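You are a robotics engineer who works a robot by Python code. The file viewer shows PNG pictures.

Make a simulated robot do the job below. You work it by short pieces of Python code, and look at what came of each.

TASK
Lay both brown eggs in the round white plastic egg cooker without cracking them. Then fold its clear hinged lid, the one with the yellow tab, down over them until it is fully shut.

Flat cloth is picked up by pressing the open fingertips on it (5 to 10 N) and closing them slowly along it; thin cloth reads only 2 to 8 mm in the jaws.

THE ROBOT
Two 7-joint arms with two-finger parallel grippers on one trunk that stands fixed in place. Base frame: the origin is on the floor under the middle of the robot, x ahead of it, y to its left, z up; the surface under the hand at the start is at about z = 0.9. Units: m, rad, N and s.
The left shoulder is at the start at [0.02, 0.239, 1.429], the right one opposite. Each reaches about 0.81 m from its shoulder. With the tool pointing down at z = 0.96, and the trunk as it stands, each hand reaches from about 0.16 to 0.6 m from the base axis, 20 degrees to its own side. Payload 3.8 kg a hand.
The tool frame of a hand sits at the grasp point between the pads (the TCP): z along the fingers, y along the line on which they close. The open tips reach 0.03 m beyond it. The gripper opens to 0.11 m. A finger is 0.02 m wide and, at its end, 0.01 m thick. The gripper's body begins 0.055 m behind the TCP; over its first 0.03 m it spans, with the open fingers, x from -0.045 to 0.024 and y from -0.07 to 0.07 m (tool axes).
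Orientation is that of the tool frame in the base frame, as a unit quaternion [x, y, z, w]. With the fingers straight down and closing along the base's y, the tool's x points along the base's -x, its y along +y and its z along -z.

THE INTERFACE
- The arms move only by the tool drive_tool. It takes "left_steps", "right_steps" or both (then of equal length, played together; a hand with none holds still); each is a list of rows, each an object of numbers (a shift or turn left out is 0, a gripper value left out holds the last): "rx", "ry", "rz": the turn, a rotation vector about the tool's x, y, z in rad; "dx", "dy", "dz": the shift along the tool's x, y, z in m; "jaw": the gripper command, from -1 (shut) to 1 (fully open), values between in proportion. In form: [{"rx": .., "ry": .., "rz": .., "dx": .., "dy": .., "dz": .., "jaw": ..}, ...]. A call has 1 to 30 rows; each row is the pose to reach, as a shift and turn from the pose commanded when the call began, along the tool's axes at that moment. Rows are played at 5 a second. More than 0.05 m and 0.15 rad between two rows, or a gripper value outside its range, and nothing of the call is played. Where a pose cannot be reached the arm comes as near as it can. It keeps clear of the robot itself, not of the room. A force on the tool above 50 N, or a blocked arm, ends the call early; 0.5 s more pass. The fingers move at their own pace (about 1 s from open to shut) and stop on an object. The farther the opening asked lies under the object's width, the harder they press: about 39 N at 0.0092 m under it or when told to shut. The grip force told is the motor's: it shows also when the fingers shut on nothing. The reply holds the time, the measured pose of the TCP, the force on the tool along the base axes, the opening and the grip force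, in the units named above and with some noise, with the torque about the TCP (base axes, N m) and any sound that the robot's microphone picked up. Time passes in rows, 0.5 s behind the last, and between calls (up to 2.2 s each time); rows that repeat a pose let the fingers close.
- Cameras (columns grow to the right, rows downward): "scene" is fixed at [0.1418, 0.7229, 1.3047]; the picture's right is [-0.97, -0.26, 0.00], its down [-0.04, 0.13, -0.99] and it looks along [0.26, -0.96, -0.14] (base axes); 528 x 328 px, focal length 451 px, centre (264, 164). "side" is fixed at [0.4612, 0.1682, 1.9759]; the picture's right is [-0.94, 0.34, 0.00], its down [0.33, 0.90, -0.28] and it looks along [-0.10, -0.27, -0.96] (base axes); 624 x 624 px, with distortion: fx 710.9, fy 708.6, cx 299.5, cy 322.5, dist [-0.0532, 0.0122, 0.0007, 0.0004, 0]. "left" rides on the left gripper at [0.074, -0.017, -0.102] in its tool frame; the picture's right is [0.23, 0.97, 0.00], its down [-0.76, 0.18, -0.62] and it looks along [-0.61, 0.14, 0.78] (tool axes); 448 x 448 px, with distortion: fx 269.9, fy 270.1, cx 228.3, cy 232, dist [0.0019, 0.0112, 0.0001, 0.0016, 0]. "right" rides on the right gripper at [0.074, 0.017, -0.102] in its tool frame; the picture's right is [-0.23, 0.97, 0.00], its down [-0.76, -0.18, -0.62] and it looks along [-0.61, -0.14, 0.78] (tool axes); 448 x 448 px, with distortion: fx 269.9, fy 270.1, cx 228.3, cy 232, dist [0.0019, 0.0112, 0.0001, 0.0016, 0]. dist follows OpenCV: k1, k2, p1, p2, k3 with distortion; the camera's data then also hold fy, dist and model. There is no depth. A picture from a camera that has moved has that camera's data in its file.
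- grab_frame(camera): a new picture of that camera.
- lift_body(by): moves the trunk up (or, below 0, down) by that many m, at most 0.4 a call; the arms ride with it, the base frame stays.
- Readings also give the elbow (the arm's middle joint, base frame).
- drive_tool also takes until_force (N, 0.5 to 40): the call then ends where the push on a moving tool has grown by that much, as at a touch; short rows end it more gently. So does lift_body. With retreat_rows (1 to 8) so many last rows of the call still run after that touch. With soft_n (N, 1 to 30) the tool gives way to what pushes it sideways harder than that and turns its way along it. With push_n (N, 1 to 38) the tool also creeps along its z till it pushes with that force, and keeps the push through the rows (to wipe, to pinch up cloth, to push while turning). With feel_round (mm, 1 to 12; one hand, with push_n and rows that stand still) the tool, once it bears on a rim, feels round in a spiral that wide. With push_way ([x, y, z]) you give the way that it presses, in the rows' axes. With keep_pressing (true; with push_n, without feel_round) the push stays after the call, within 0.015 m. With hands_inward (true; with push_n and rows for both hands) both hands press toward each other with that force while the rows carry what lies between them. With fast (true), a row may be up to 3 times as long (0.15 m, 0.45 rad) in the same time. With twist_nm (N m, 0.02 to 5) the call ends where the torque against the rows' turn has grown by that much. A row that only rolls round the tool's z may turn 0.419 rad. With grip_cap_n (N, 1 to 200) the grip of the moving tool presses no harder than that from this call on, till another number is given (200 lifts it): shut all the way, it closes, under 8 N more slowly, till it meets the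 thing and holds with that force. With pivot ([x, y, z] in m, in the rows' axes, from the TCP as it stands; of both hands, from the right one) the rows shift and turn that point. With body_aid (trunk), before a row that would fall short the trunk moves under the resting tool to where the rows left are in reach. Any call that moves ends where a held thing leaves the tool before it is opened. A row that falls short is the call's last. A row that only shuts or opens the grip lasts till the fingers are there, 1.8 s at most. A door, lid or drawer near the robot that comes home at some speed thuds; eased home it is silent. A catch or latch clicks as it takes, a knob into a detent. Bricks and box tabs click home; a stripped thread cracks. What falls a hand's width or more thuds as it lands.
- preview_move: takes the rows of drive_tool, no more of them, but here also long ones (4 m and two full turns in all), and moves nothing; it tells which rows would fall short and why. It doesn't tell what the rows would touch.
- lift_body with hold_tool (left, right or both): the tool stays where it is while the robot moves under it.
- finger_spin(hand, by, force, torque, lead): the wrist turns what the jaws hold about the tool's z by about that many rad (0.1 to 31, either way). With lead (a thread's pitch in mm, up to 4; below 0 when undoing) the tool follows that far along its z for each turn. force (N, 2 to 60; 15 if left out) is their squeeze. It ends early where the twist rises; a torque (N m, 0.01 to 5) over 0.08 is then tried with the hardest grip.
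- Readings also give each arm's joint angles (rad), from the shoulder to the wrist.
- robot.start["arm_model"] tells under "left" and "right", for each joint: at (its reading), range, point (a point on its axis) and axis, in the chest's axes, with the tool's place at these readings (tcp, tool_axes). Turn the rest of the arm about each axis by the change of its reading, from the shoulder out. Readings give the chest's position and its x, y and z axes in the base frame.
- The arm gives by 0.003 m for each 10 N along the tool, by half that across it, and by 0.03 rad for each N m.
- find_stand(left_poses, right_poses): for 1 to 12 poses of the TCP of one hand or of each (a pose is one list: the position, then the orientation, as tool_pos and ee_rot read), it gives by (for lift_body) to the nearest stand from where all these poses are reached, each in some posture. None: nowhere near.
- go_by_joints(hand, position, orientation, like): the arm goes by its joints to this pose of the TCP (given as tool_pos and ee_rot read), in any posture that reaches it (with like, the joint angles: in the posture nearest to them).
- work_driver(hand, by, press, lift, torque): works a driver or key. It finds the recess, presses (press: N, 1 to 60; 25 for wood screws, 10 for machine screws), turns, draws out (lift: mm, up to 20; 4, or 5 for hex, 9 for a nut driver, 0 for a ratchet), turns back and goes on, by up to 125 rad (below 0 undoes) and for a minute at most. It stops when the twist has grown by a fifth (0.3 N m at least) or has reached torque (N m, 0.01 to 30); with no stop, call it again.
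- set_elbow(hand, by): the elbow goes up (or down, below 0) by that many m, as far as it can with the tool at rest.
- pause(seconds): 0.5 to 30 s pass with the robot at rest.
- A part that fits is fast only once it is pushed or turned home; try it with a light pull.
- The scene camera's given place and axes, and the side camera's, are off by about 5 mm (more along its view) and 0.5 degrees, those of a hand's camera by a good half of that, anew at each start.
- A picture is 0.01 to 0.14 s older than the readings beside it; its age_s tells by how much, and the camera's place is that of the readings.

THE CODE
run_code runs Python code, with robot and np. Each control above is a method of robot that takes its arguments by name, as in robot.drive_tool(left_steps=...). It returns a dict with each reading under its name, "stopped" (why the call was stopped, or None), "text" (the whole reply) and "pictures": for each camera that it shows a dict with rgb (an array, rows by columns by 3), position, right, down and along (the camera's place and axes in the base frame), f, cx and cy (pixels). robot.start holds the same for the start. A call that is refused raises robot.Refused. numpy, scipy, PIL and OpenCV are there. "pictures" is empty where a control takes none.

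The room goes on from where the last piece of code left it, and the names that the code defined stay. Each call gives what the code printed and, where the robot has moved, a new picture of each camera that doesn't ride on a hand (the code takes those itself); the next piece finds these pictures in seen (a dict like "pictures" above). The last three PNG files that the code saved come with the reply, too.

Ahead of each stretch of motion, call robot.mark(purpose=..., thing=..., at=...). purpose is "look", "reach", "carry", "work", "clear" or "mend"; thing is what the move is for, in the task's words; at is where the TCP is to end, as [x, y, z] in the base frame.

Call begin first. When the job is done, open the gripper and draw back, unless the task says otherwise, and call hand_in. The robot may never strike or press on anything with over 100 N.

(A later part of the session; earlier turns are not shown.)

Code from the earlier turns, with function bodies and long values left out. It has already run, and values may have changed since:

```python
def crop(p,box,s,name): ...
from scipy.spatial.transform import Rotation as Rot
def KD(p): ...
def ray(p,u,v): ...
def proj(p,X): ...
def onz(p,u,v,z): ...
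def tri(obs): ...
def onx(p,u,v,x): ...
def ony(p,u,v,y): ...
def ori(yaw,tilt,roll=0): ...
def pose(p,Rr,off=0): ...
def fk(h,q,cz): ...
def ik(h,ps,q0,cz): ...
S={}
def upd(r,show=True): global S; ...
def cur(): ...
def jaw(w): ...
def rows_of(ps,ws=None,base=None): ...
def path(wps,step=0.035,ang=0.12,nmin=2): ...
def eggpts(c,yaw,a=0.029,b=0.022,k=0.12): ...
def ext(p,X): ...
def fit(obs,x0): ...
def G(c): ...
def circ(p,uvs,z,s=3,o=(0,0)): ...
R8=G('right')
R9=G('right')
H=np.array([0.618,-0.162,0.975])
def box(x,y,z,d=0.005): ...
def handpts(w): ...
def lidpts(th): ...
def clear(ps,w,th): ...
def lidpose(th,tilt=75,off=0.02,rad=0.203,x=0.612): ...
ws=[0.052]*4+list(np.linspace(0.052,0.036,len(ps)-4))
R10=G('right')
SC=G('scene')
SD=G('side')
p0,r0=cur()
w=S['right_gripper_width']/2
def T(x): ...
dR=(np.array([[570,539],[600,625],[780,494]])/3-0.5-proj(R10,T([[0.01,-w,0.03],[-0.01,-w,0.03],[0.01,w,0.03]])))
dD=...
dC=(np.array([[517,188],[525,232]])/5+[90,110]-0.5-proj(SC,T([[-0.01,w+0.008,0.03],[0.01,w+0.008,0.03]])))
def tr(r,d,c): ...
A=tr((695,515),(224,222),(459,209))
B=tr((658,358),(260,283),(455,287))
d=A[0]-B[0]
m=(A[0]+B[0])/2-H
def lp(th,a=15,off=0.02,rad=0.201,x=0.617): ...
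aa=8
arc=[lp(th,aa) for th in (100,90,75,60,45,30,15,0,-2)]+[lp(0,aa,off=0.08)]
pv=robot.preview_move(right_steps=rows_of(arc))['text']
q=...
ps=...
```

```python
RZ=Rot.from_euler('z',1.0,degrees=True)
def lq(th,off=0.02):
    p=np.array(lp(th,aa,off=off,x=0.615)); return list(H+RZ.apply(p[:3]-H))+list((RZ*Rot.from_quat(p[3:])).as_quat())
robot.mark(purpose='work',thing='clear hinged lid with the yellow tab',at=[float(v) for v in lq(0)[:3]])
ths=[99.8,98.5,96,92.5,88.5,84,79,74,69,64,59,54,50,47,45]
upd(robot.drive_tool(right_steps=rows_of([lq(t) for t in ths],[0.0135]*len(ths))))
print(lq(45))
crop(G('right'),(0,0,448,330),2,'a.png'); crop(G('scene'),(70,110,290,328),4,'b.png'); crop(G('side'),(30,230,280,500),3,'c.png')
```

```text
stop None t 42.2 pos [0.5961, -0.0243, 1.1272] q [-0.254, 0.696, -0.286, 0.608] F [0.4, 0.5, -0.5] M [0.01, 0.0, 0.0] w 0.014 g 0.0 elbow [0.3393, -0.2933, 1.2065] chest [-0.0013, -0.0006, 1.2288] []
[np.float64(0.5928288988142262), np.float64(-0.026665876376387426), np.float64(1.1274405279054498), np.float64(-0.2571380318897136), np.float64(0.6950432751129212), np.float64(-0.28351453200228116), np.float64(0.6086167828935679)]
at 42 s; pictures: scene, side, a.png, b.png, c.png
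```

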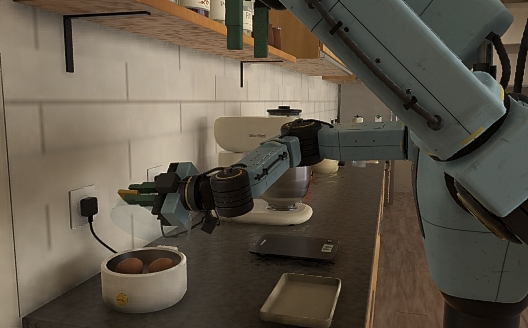

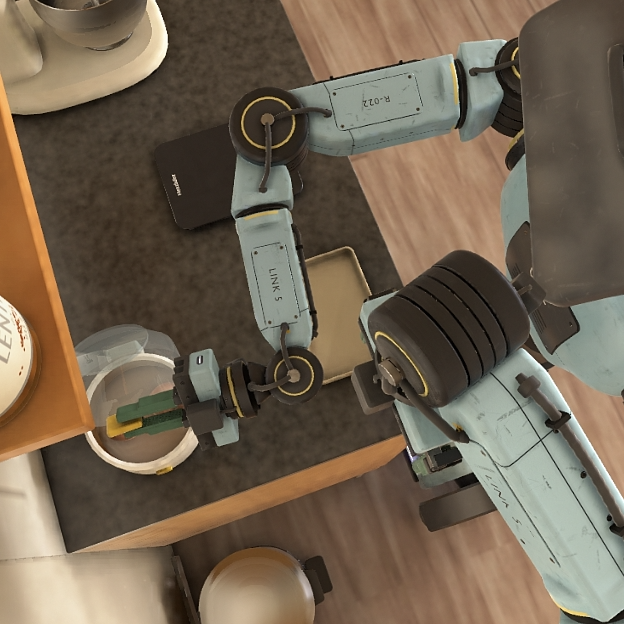

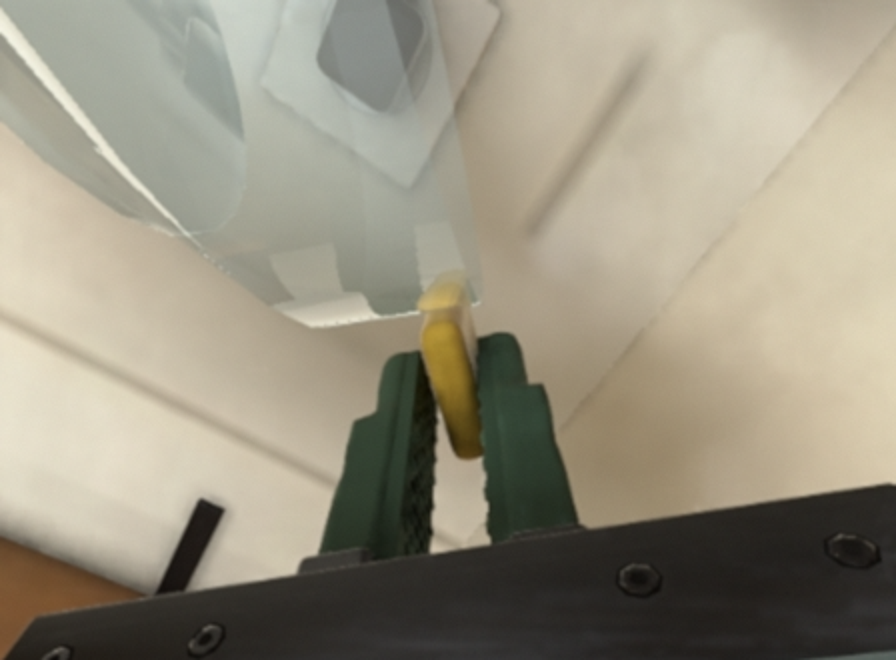

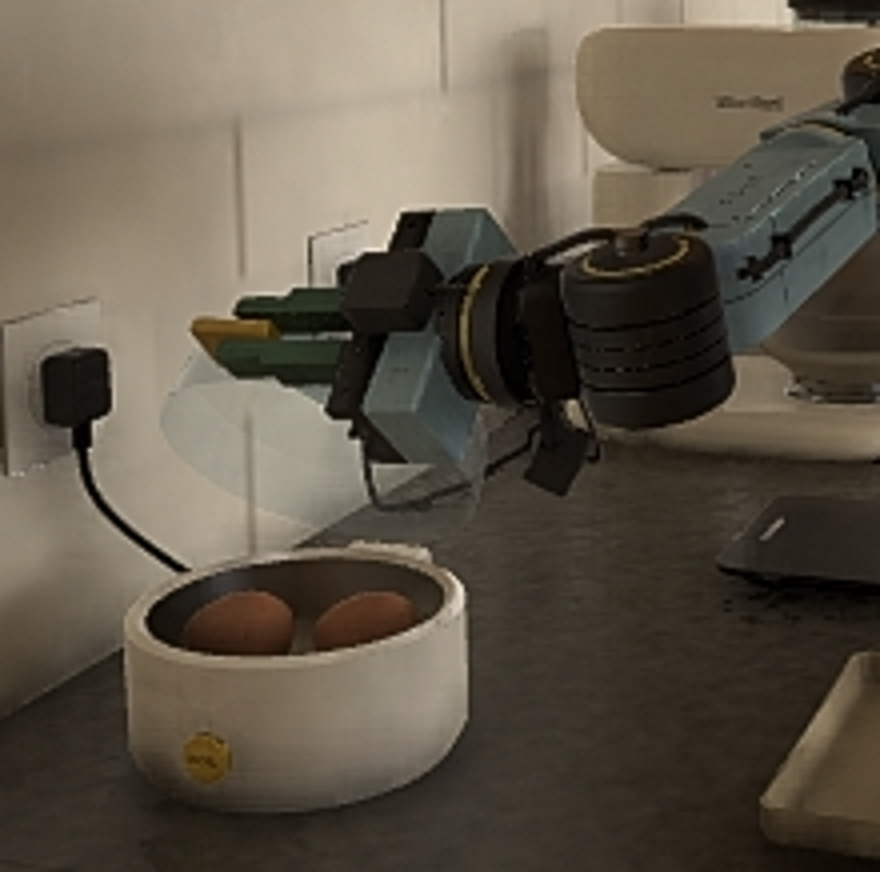

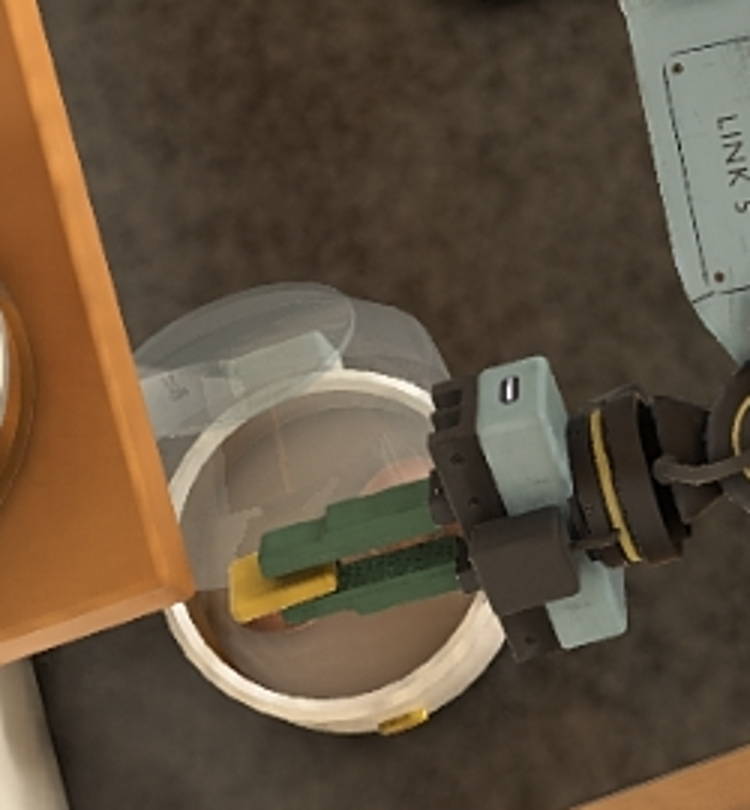

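```python
ths=[43,39.5,35,30,25,20,15.5,11.5,8.5,6.5]
upd(robot.drive_tool(right_steps=rows_of([lq(t) for t in ths])))
crop(G('scene'),(70,180,290,328),4,'c.png')
if not S['stopped'] and np.linalg.norm(S['right_ft_force'])<3:
    ths=[5.3,4.1,3,2]+list(np.arange(1.2,-3.6,-0.45))
    upd(robot.drive_tool(right_steps=rows_of([lq(t) for t in ths]),until_force=3))
print(S['text'])
crop(G('right'),(0,0,448,330),3,'a.png'); crop(G('scene'),(70,180,290,328),5,'b.png')
```

```text
stop None t 44.6 pos [0.5906, 0.0374, 1.0112] q [-0.44, 0.559, -0.498, 0.496] F [-0.5, 0.0, -1.2] M [0.01, 0.02, 0.03] w 0.014 g 0.2 elbow [0.3333, -0.1864, 1.1674] chest [-0.0014, -0.0006, 1.2288] []
stop stopped in row 10 (right hand): the force on the tool changed by as much as was asked; the commanded pose now lies on the row's line, as far along as the tool got t 47.2 pos [0.5916, 0.0409, 0.9855] q [0.47, -0.528, 0.532, -0.466] F [-0.4, -0.5, -0.1] M [0.0, -0.04, -0.01] w 0.014 g 0.2 elbow [0.3267, -0.174, 1.1519] chest [-0.0015, -0.0007, 1.2288] []
time: 47.2
left_tool_pos: [0.3456, 0.0891, 1.3996]
left_ee_rot: [-0.001, 1.0, 0.0, 0.0]
left_ft_force: [0.0, -0.6, 0.3]
left_moment: [0.01, 0.03, 0.01]
left_gripper_width: 0.1099
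left_finger_force: 0.0
left_joint angles: [2.325, 0.372, -1.442, 1.415, 2.267, -2.019, 1.258]
left_elbow: [0.2423, 0.3295, 1.4429]
right_tool_pos: [0.5916, 0.0409, 0.9855]
right_ee_rot: [0.47, -0.528, 0.532, -0.466]
right_ft_force: [-0.4, -0.5, -0.1]
right_moment: [0.0, -0.04, -0.01]
right_gripper_width: 0.014
right_finger_force: 0.2
right_joint angles: [1.372, -0.126, -2.154, 1.201, -0.03, -1.518, 0.579]
right_elbow: [0.3267, -0.174, 1.1519]
right joints allow a turn about the tool's z of: [3.142, -3.84]
trunk travel left (down, up): [-0.325, 0.245]
chest position: [-0.0015, -0.0007, 1.2288]
chest axes: [[1.0, 0.0, 0.0001], [0.0, 1.0, 0.0], [-0.0001, 0.0, 1.0]]
stopped in row 10 (right hand): the force on the tool changed by as much as was asked; the commanded pose now lies on the row's line, as far along as the tool got
at 47 s; pictures: scene, side, c.png, a.png, b.png
```

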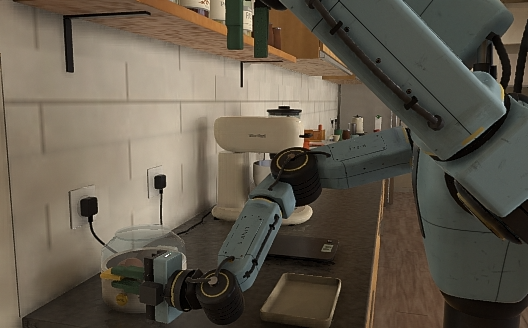

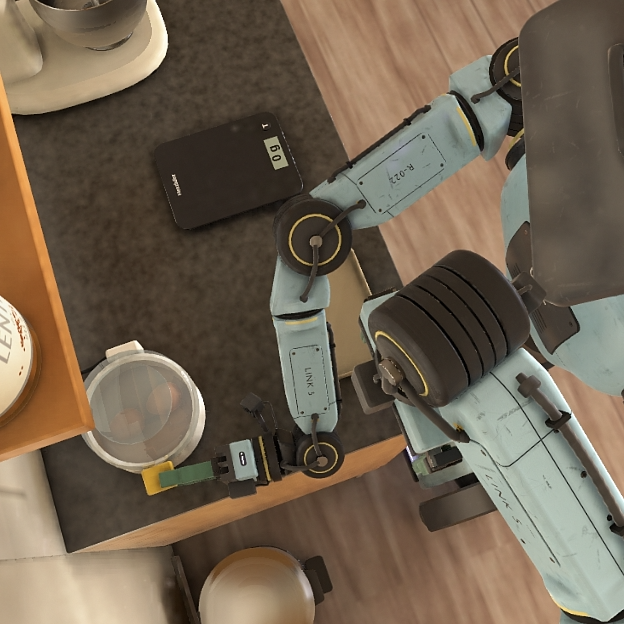

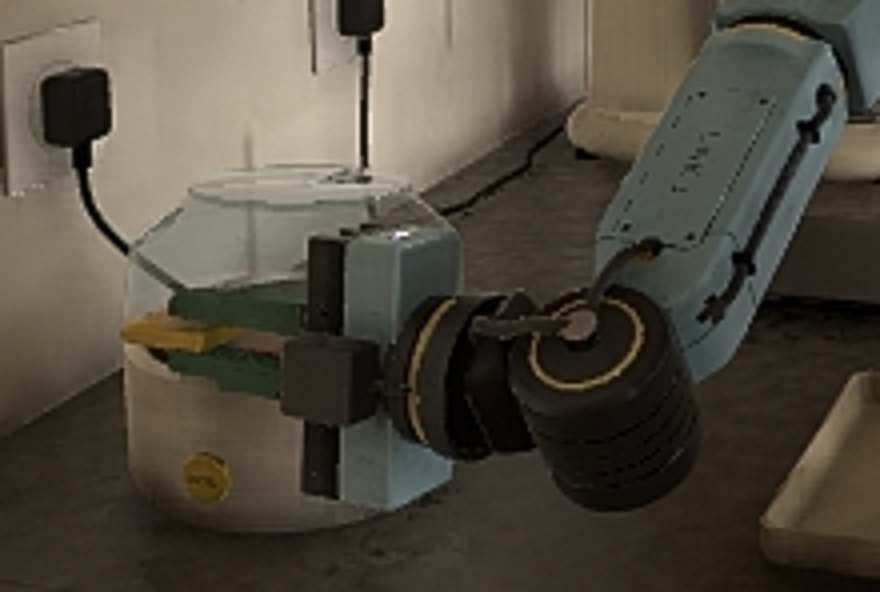

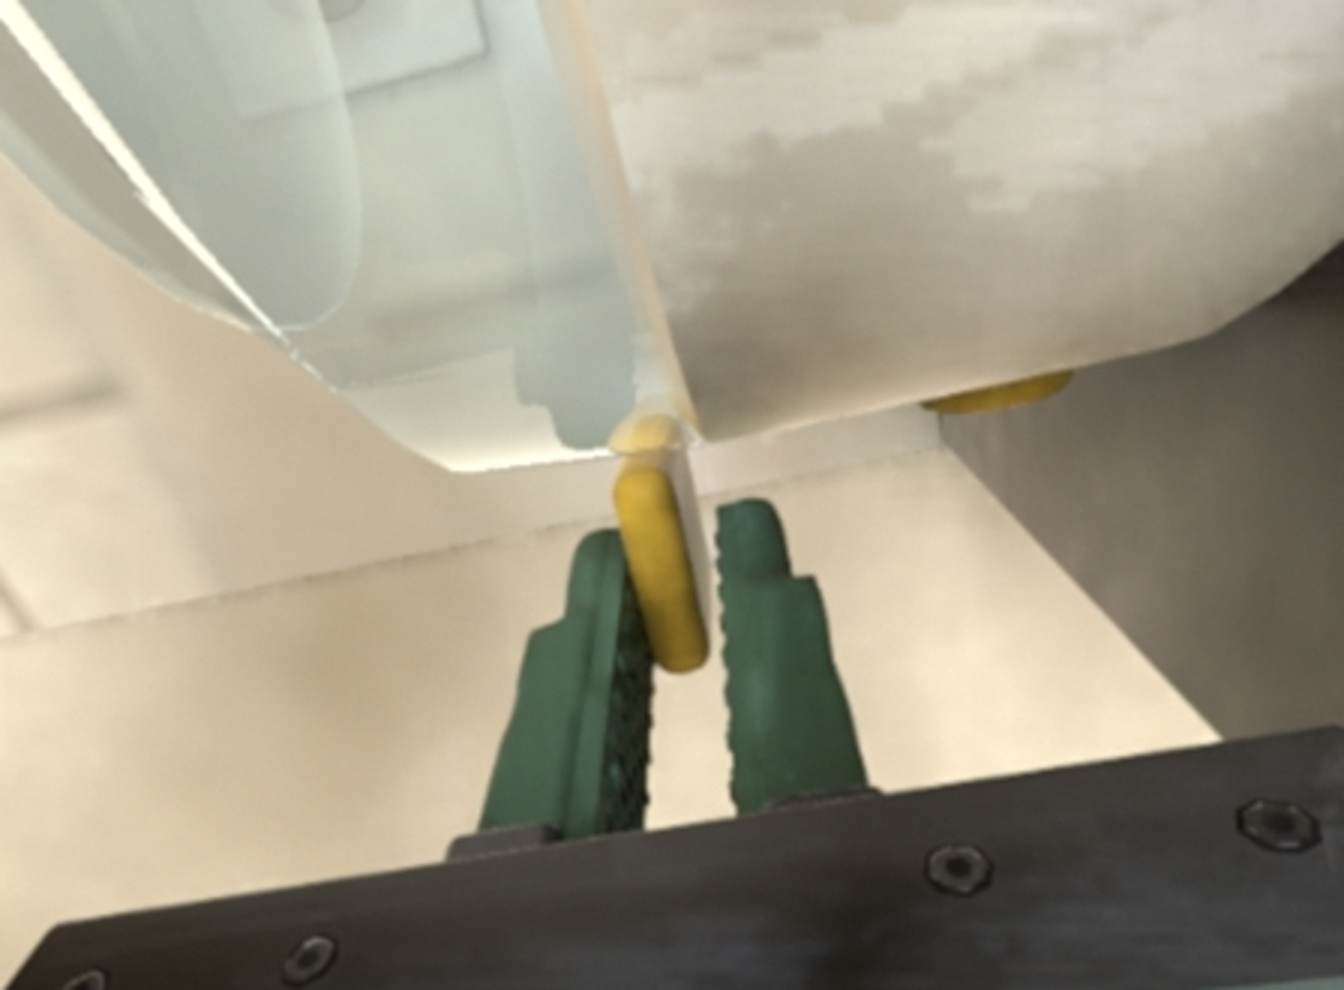

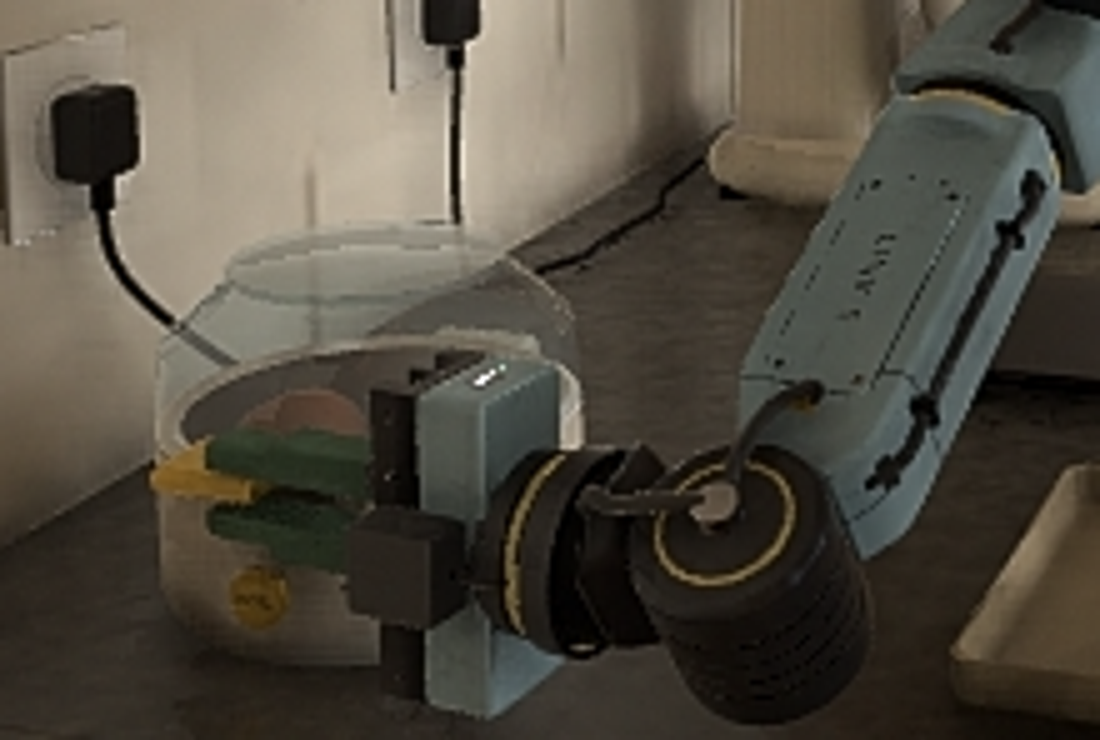

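```python
fr=[G('right') for _ in range(6)]; R11=dict(fr[0]); R11['rgb']=np.mean([f['rgb'] for f in fr],0).astype(np.uint8)
crop(R11,(130,0,290,190),6,'a.png')
print(R11['position'])
print([onx(R11,*(np.array(r)/3-0.5-dR.mean(0)),0.59) for r in [(703,440),(452,470)]])
print([onx(R11,*(np.array(r)/3-0.5-dR.mean(0)),0.60) for r in [(640,470),(685,672)]])
```

```text
[ 0.4812 -0.0195  0.9675]
[array([0.59  , 0.008 , 0.9748]), array([0.59  , 0.0048, 1.0092])]
[array([0.6   , 0.0129, 0.9856]), array([0.6   , 0.0481, 0.9866])]
at 47 s; pictures: a.png
```

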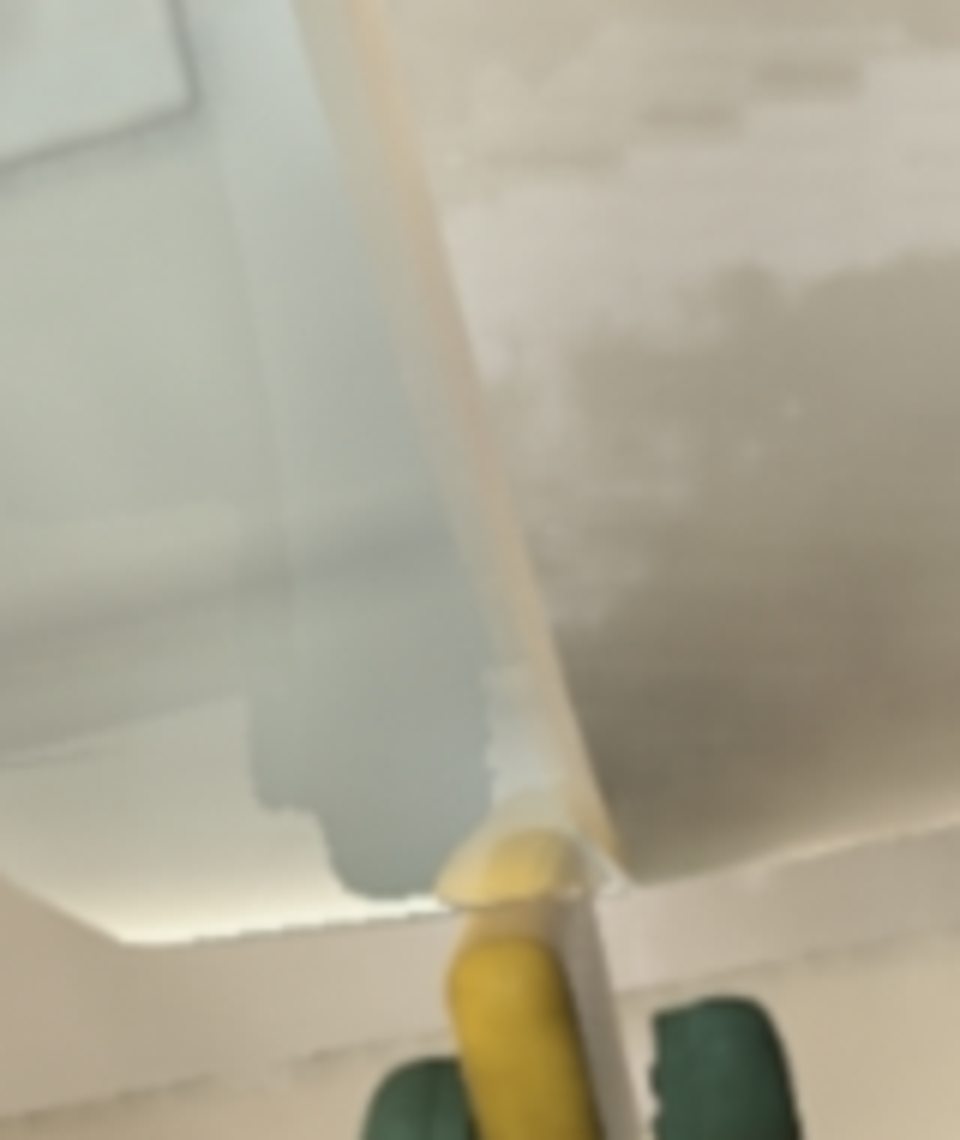

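```python
p0,r0=cur(); z=r0.apply([0,0,1])
end=p0-0.11*z+[0,-0.005,0.075]
robot.mark(purpose='clear',thing='clear hinged lid with the yellow tab',at=[float(v) for v in end])
ps=path([list(p0-0.045*z+[0,0,0.001])+list(r0.as_quat()),list(end)+list(r0.as_quat())],step=0.022)
ps=np.vstack([list(p0)+list(r0.as_quat()),ps])
ws=[0.026]*4+list(np.linspace(0.035,0.11,len(ps)-4))
print(ps[:,:3],ws)
rows=rows_of(ps,ws); rows[0]={'jaw':jaw(0.026)}
pv=robot.preview_move(right_steps=rows)['text']; print(pv)
if pv.startswith('every row'):
    upd(robot.drive_tool(right_steps=rows))
crop(G('right'),(0,0,448,330),3,'a.png'); crop(G('scene'),(70,190,230,328),7,'b.png'); crop(G('side'),(60,320,230,510),6,'c.png')
```

```text
[[0.5916 0.0409 0.9855]
 [0.5832 0.0421 0.9855]
 [0.5669 0.0443 0.9858]
 [0.549  0.0463 0.9864]
 [0.5335 0.0473 0.9897]
 [0.519  0.0482 0.9992]
 [0.5057 0.0489 1.014 ]
 [0.4939 0.0493 1.0332]
 [0.4859 0.0495 1.0509]
 [0.4824 0.0495 1.0604]] [0.026, 0.026, 0.026, 0.026, np.float64(0.035), np.float64(0.05), np.float64(0.065), np.float64(0.08), np.float64(0.095), np.float64(0.11)]
every row is in reach
stop None t 50.0 pos [0.4825, 0.0491, 1.0614] q [0.474, -0.526, 0.532, -0.465] F [0.6, 0.5, -0.1] M [-0.03, 0.0, -0.01] w 0.1102 g 0.1 elbow [0.3389, -0.1917, 1.1956] chest [0.0007, -0.0001, 1.2271] []
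at 50 s; pictures: scene, side, a.png, b.png, c.png
```

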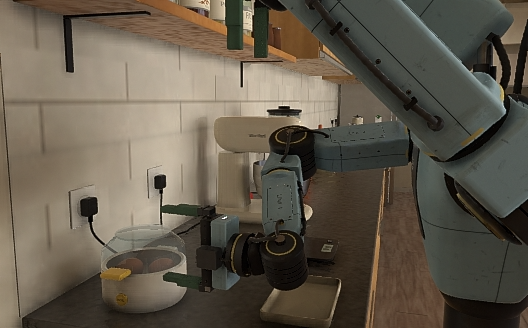

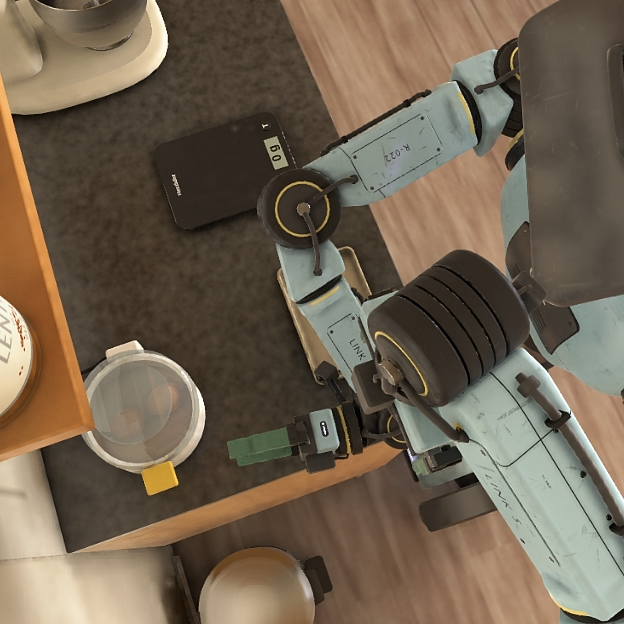

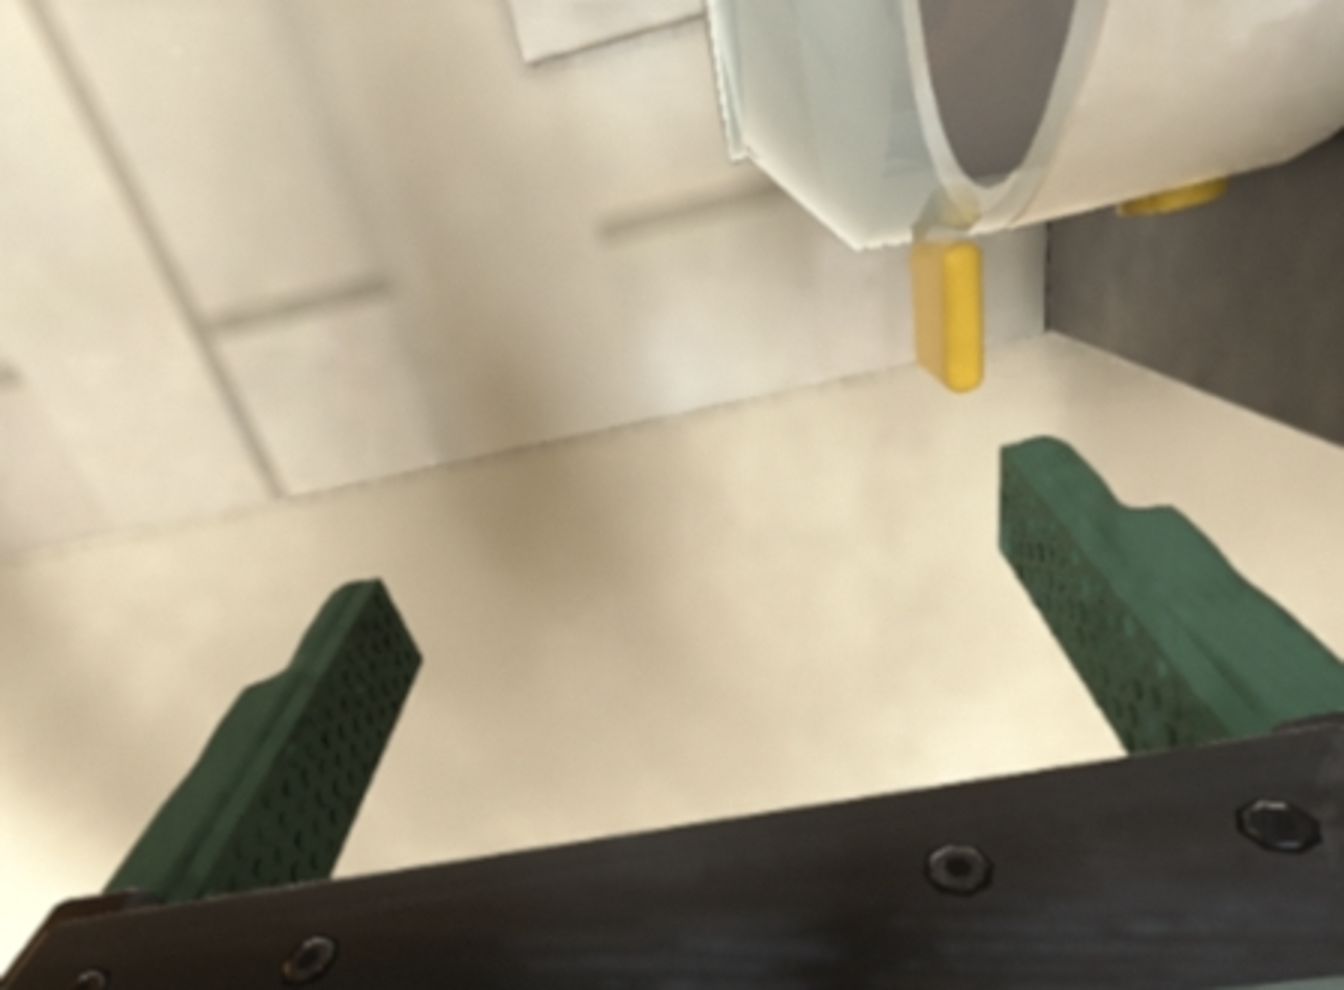

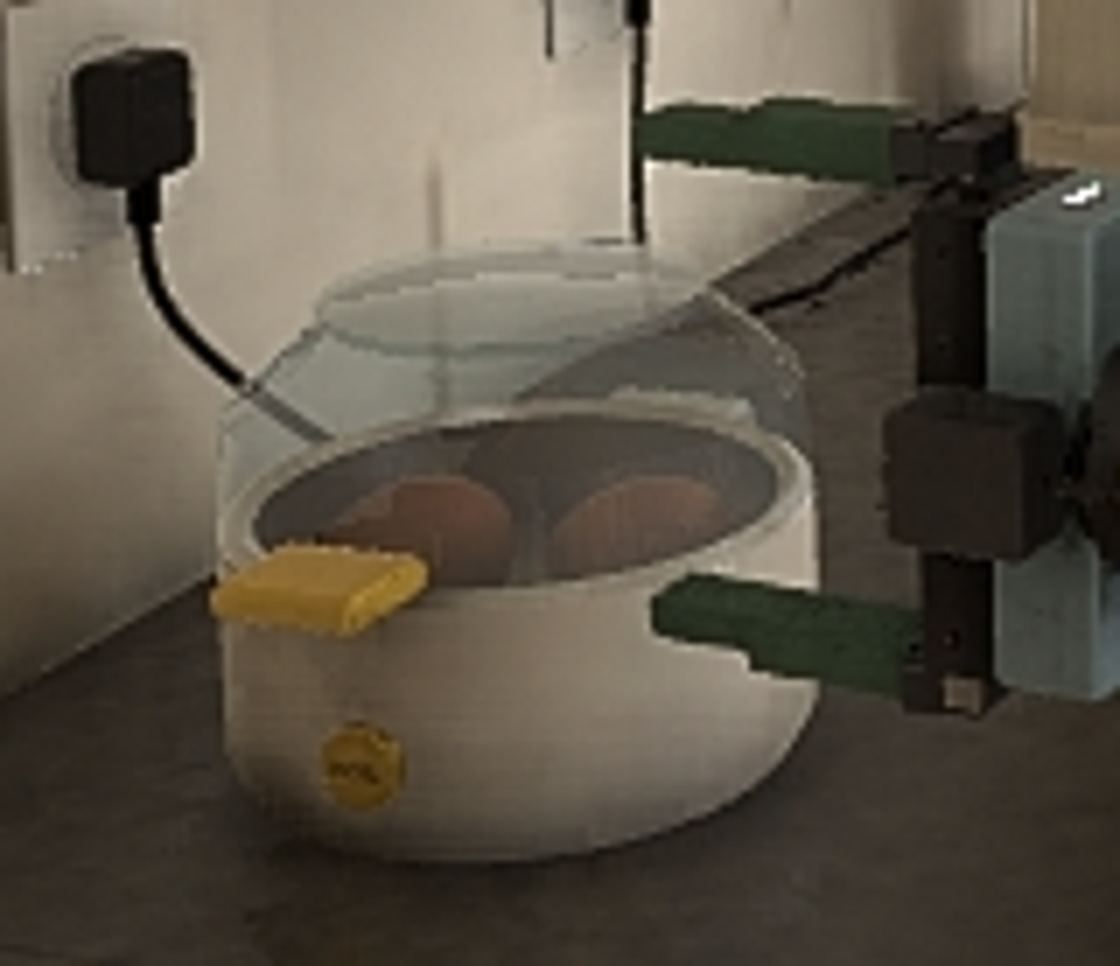

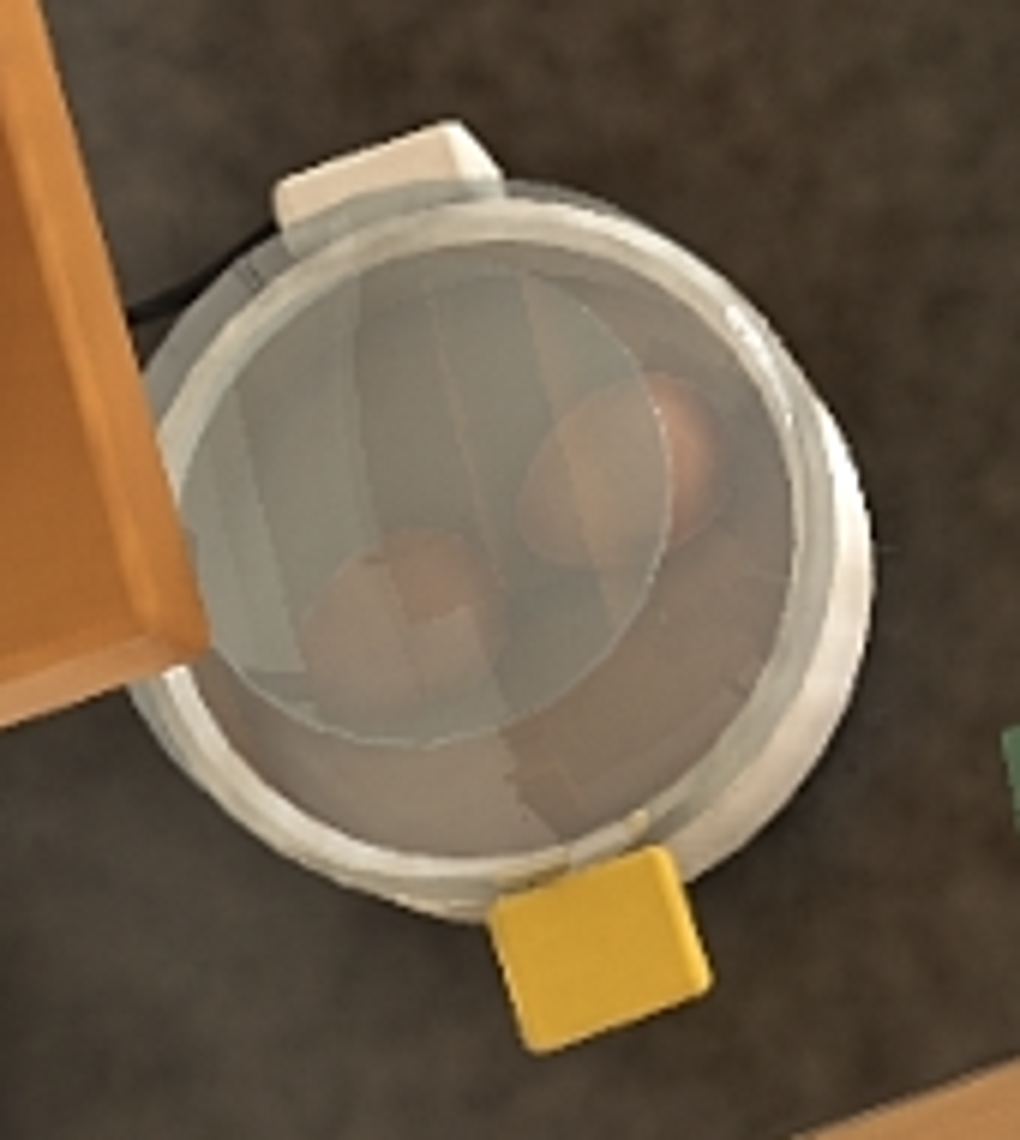

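Request:
hand_in()

```text
Handed in.
```

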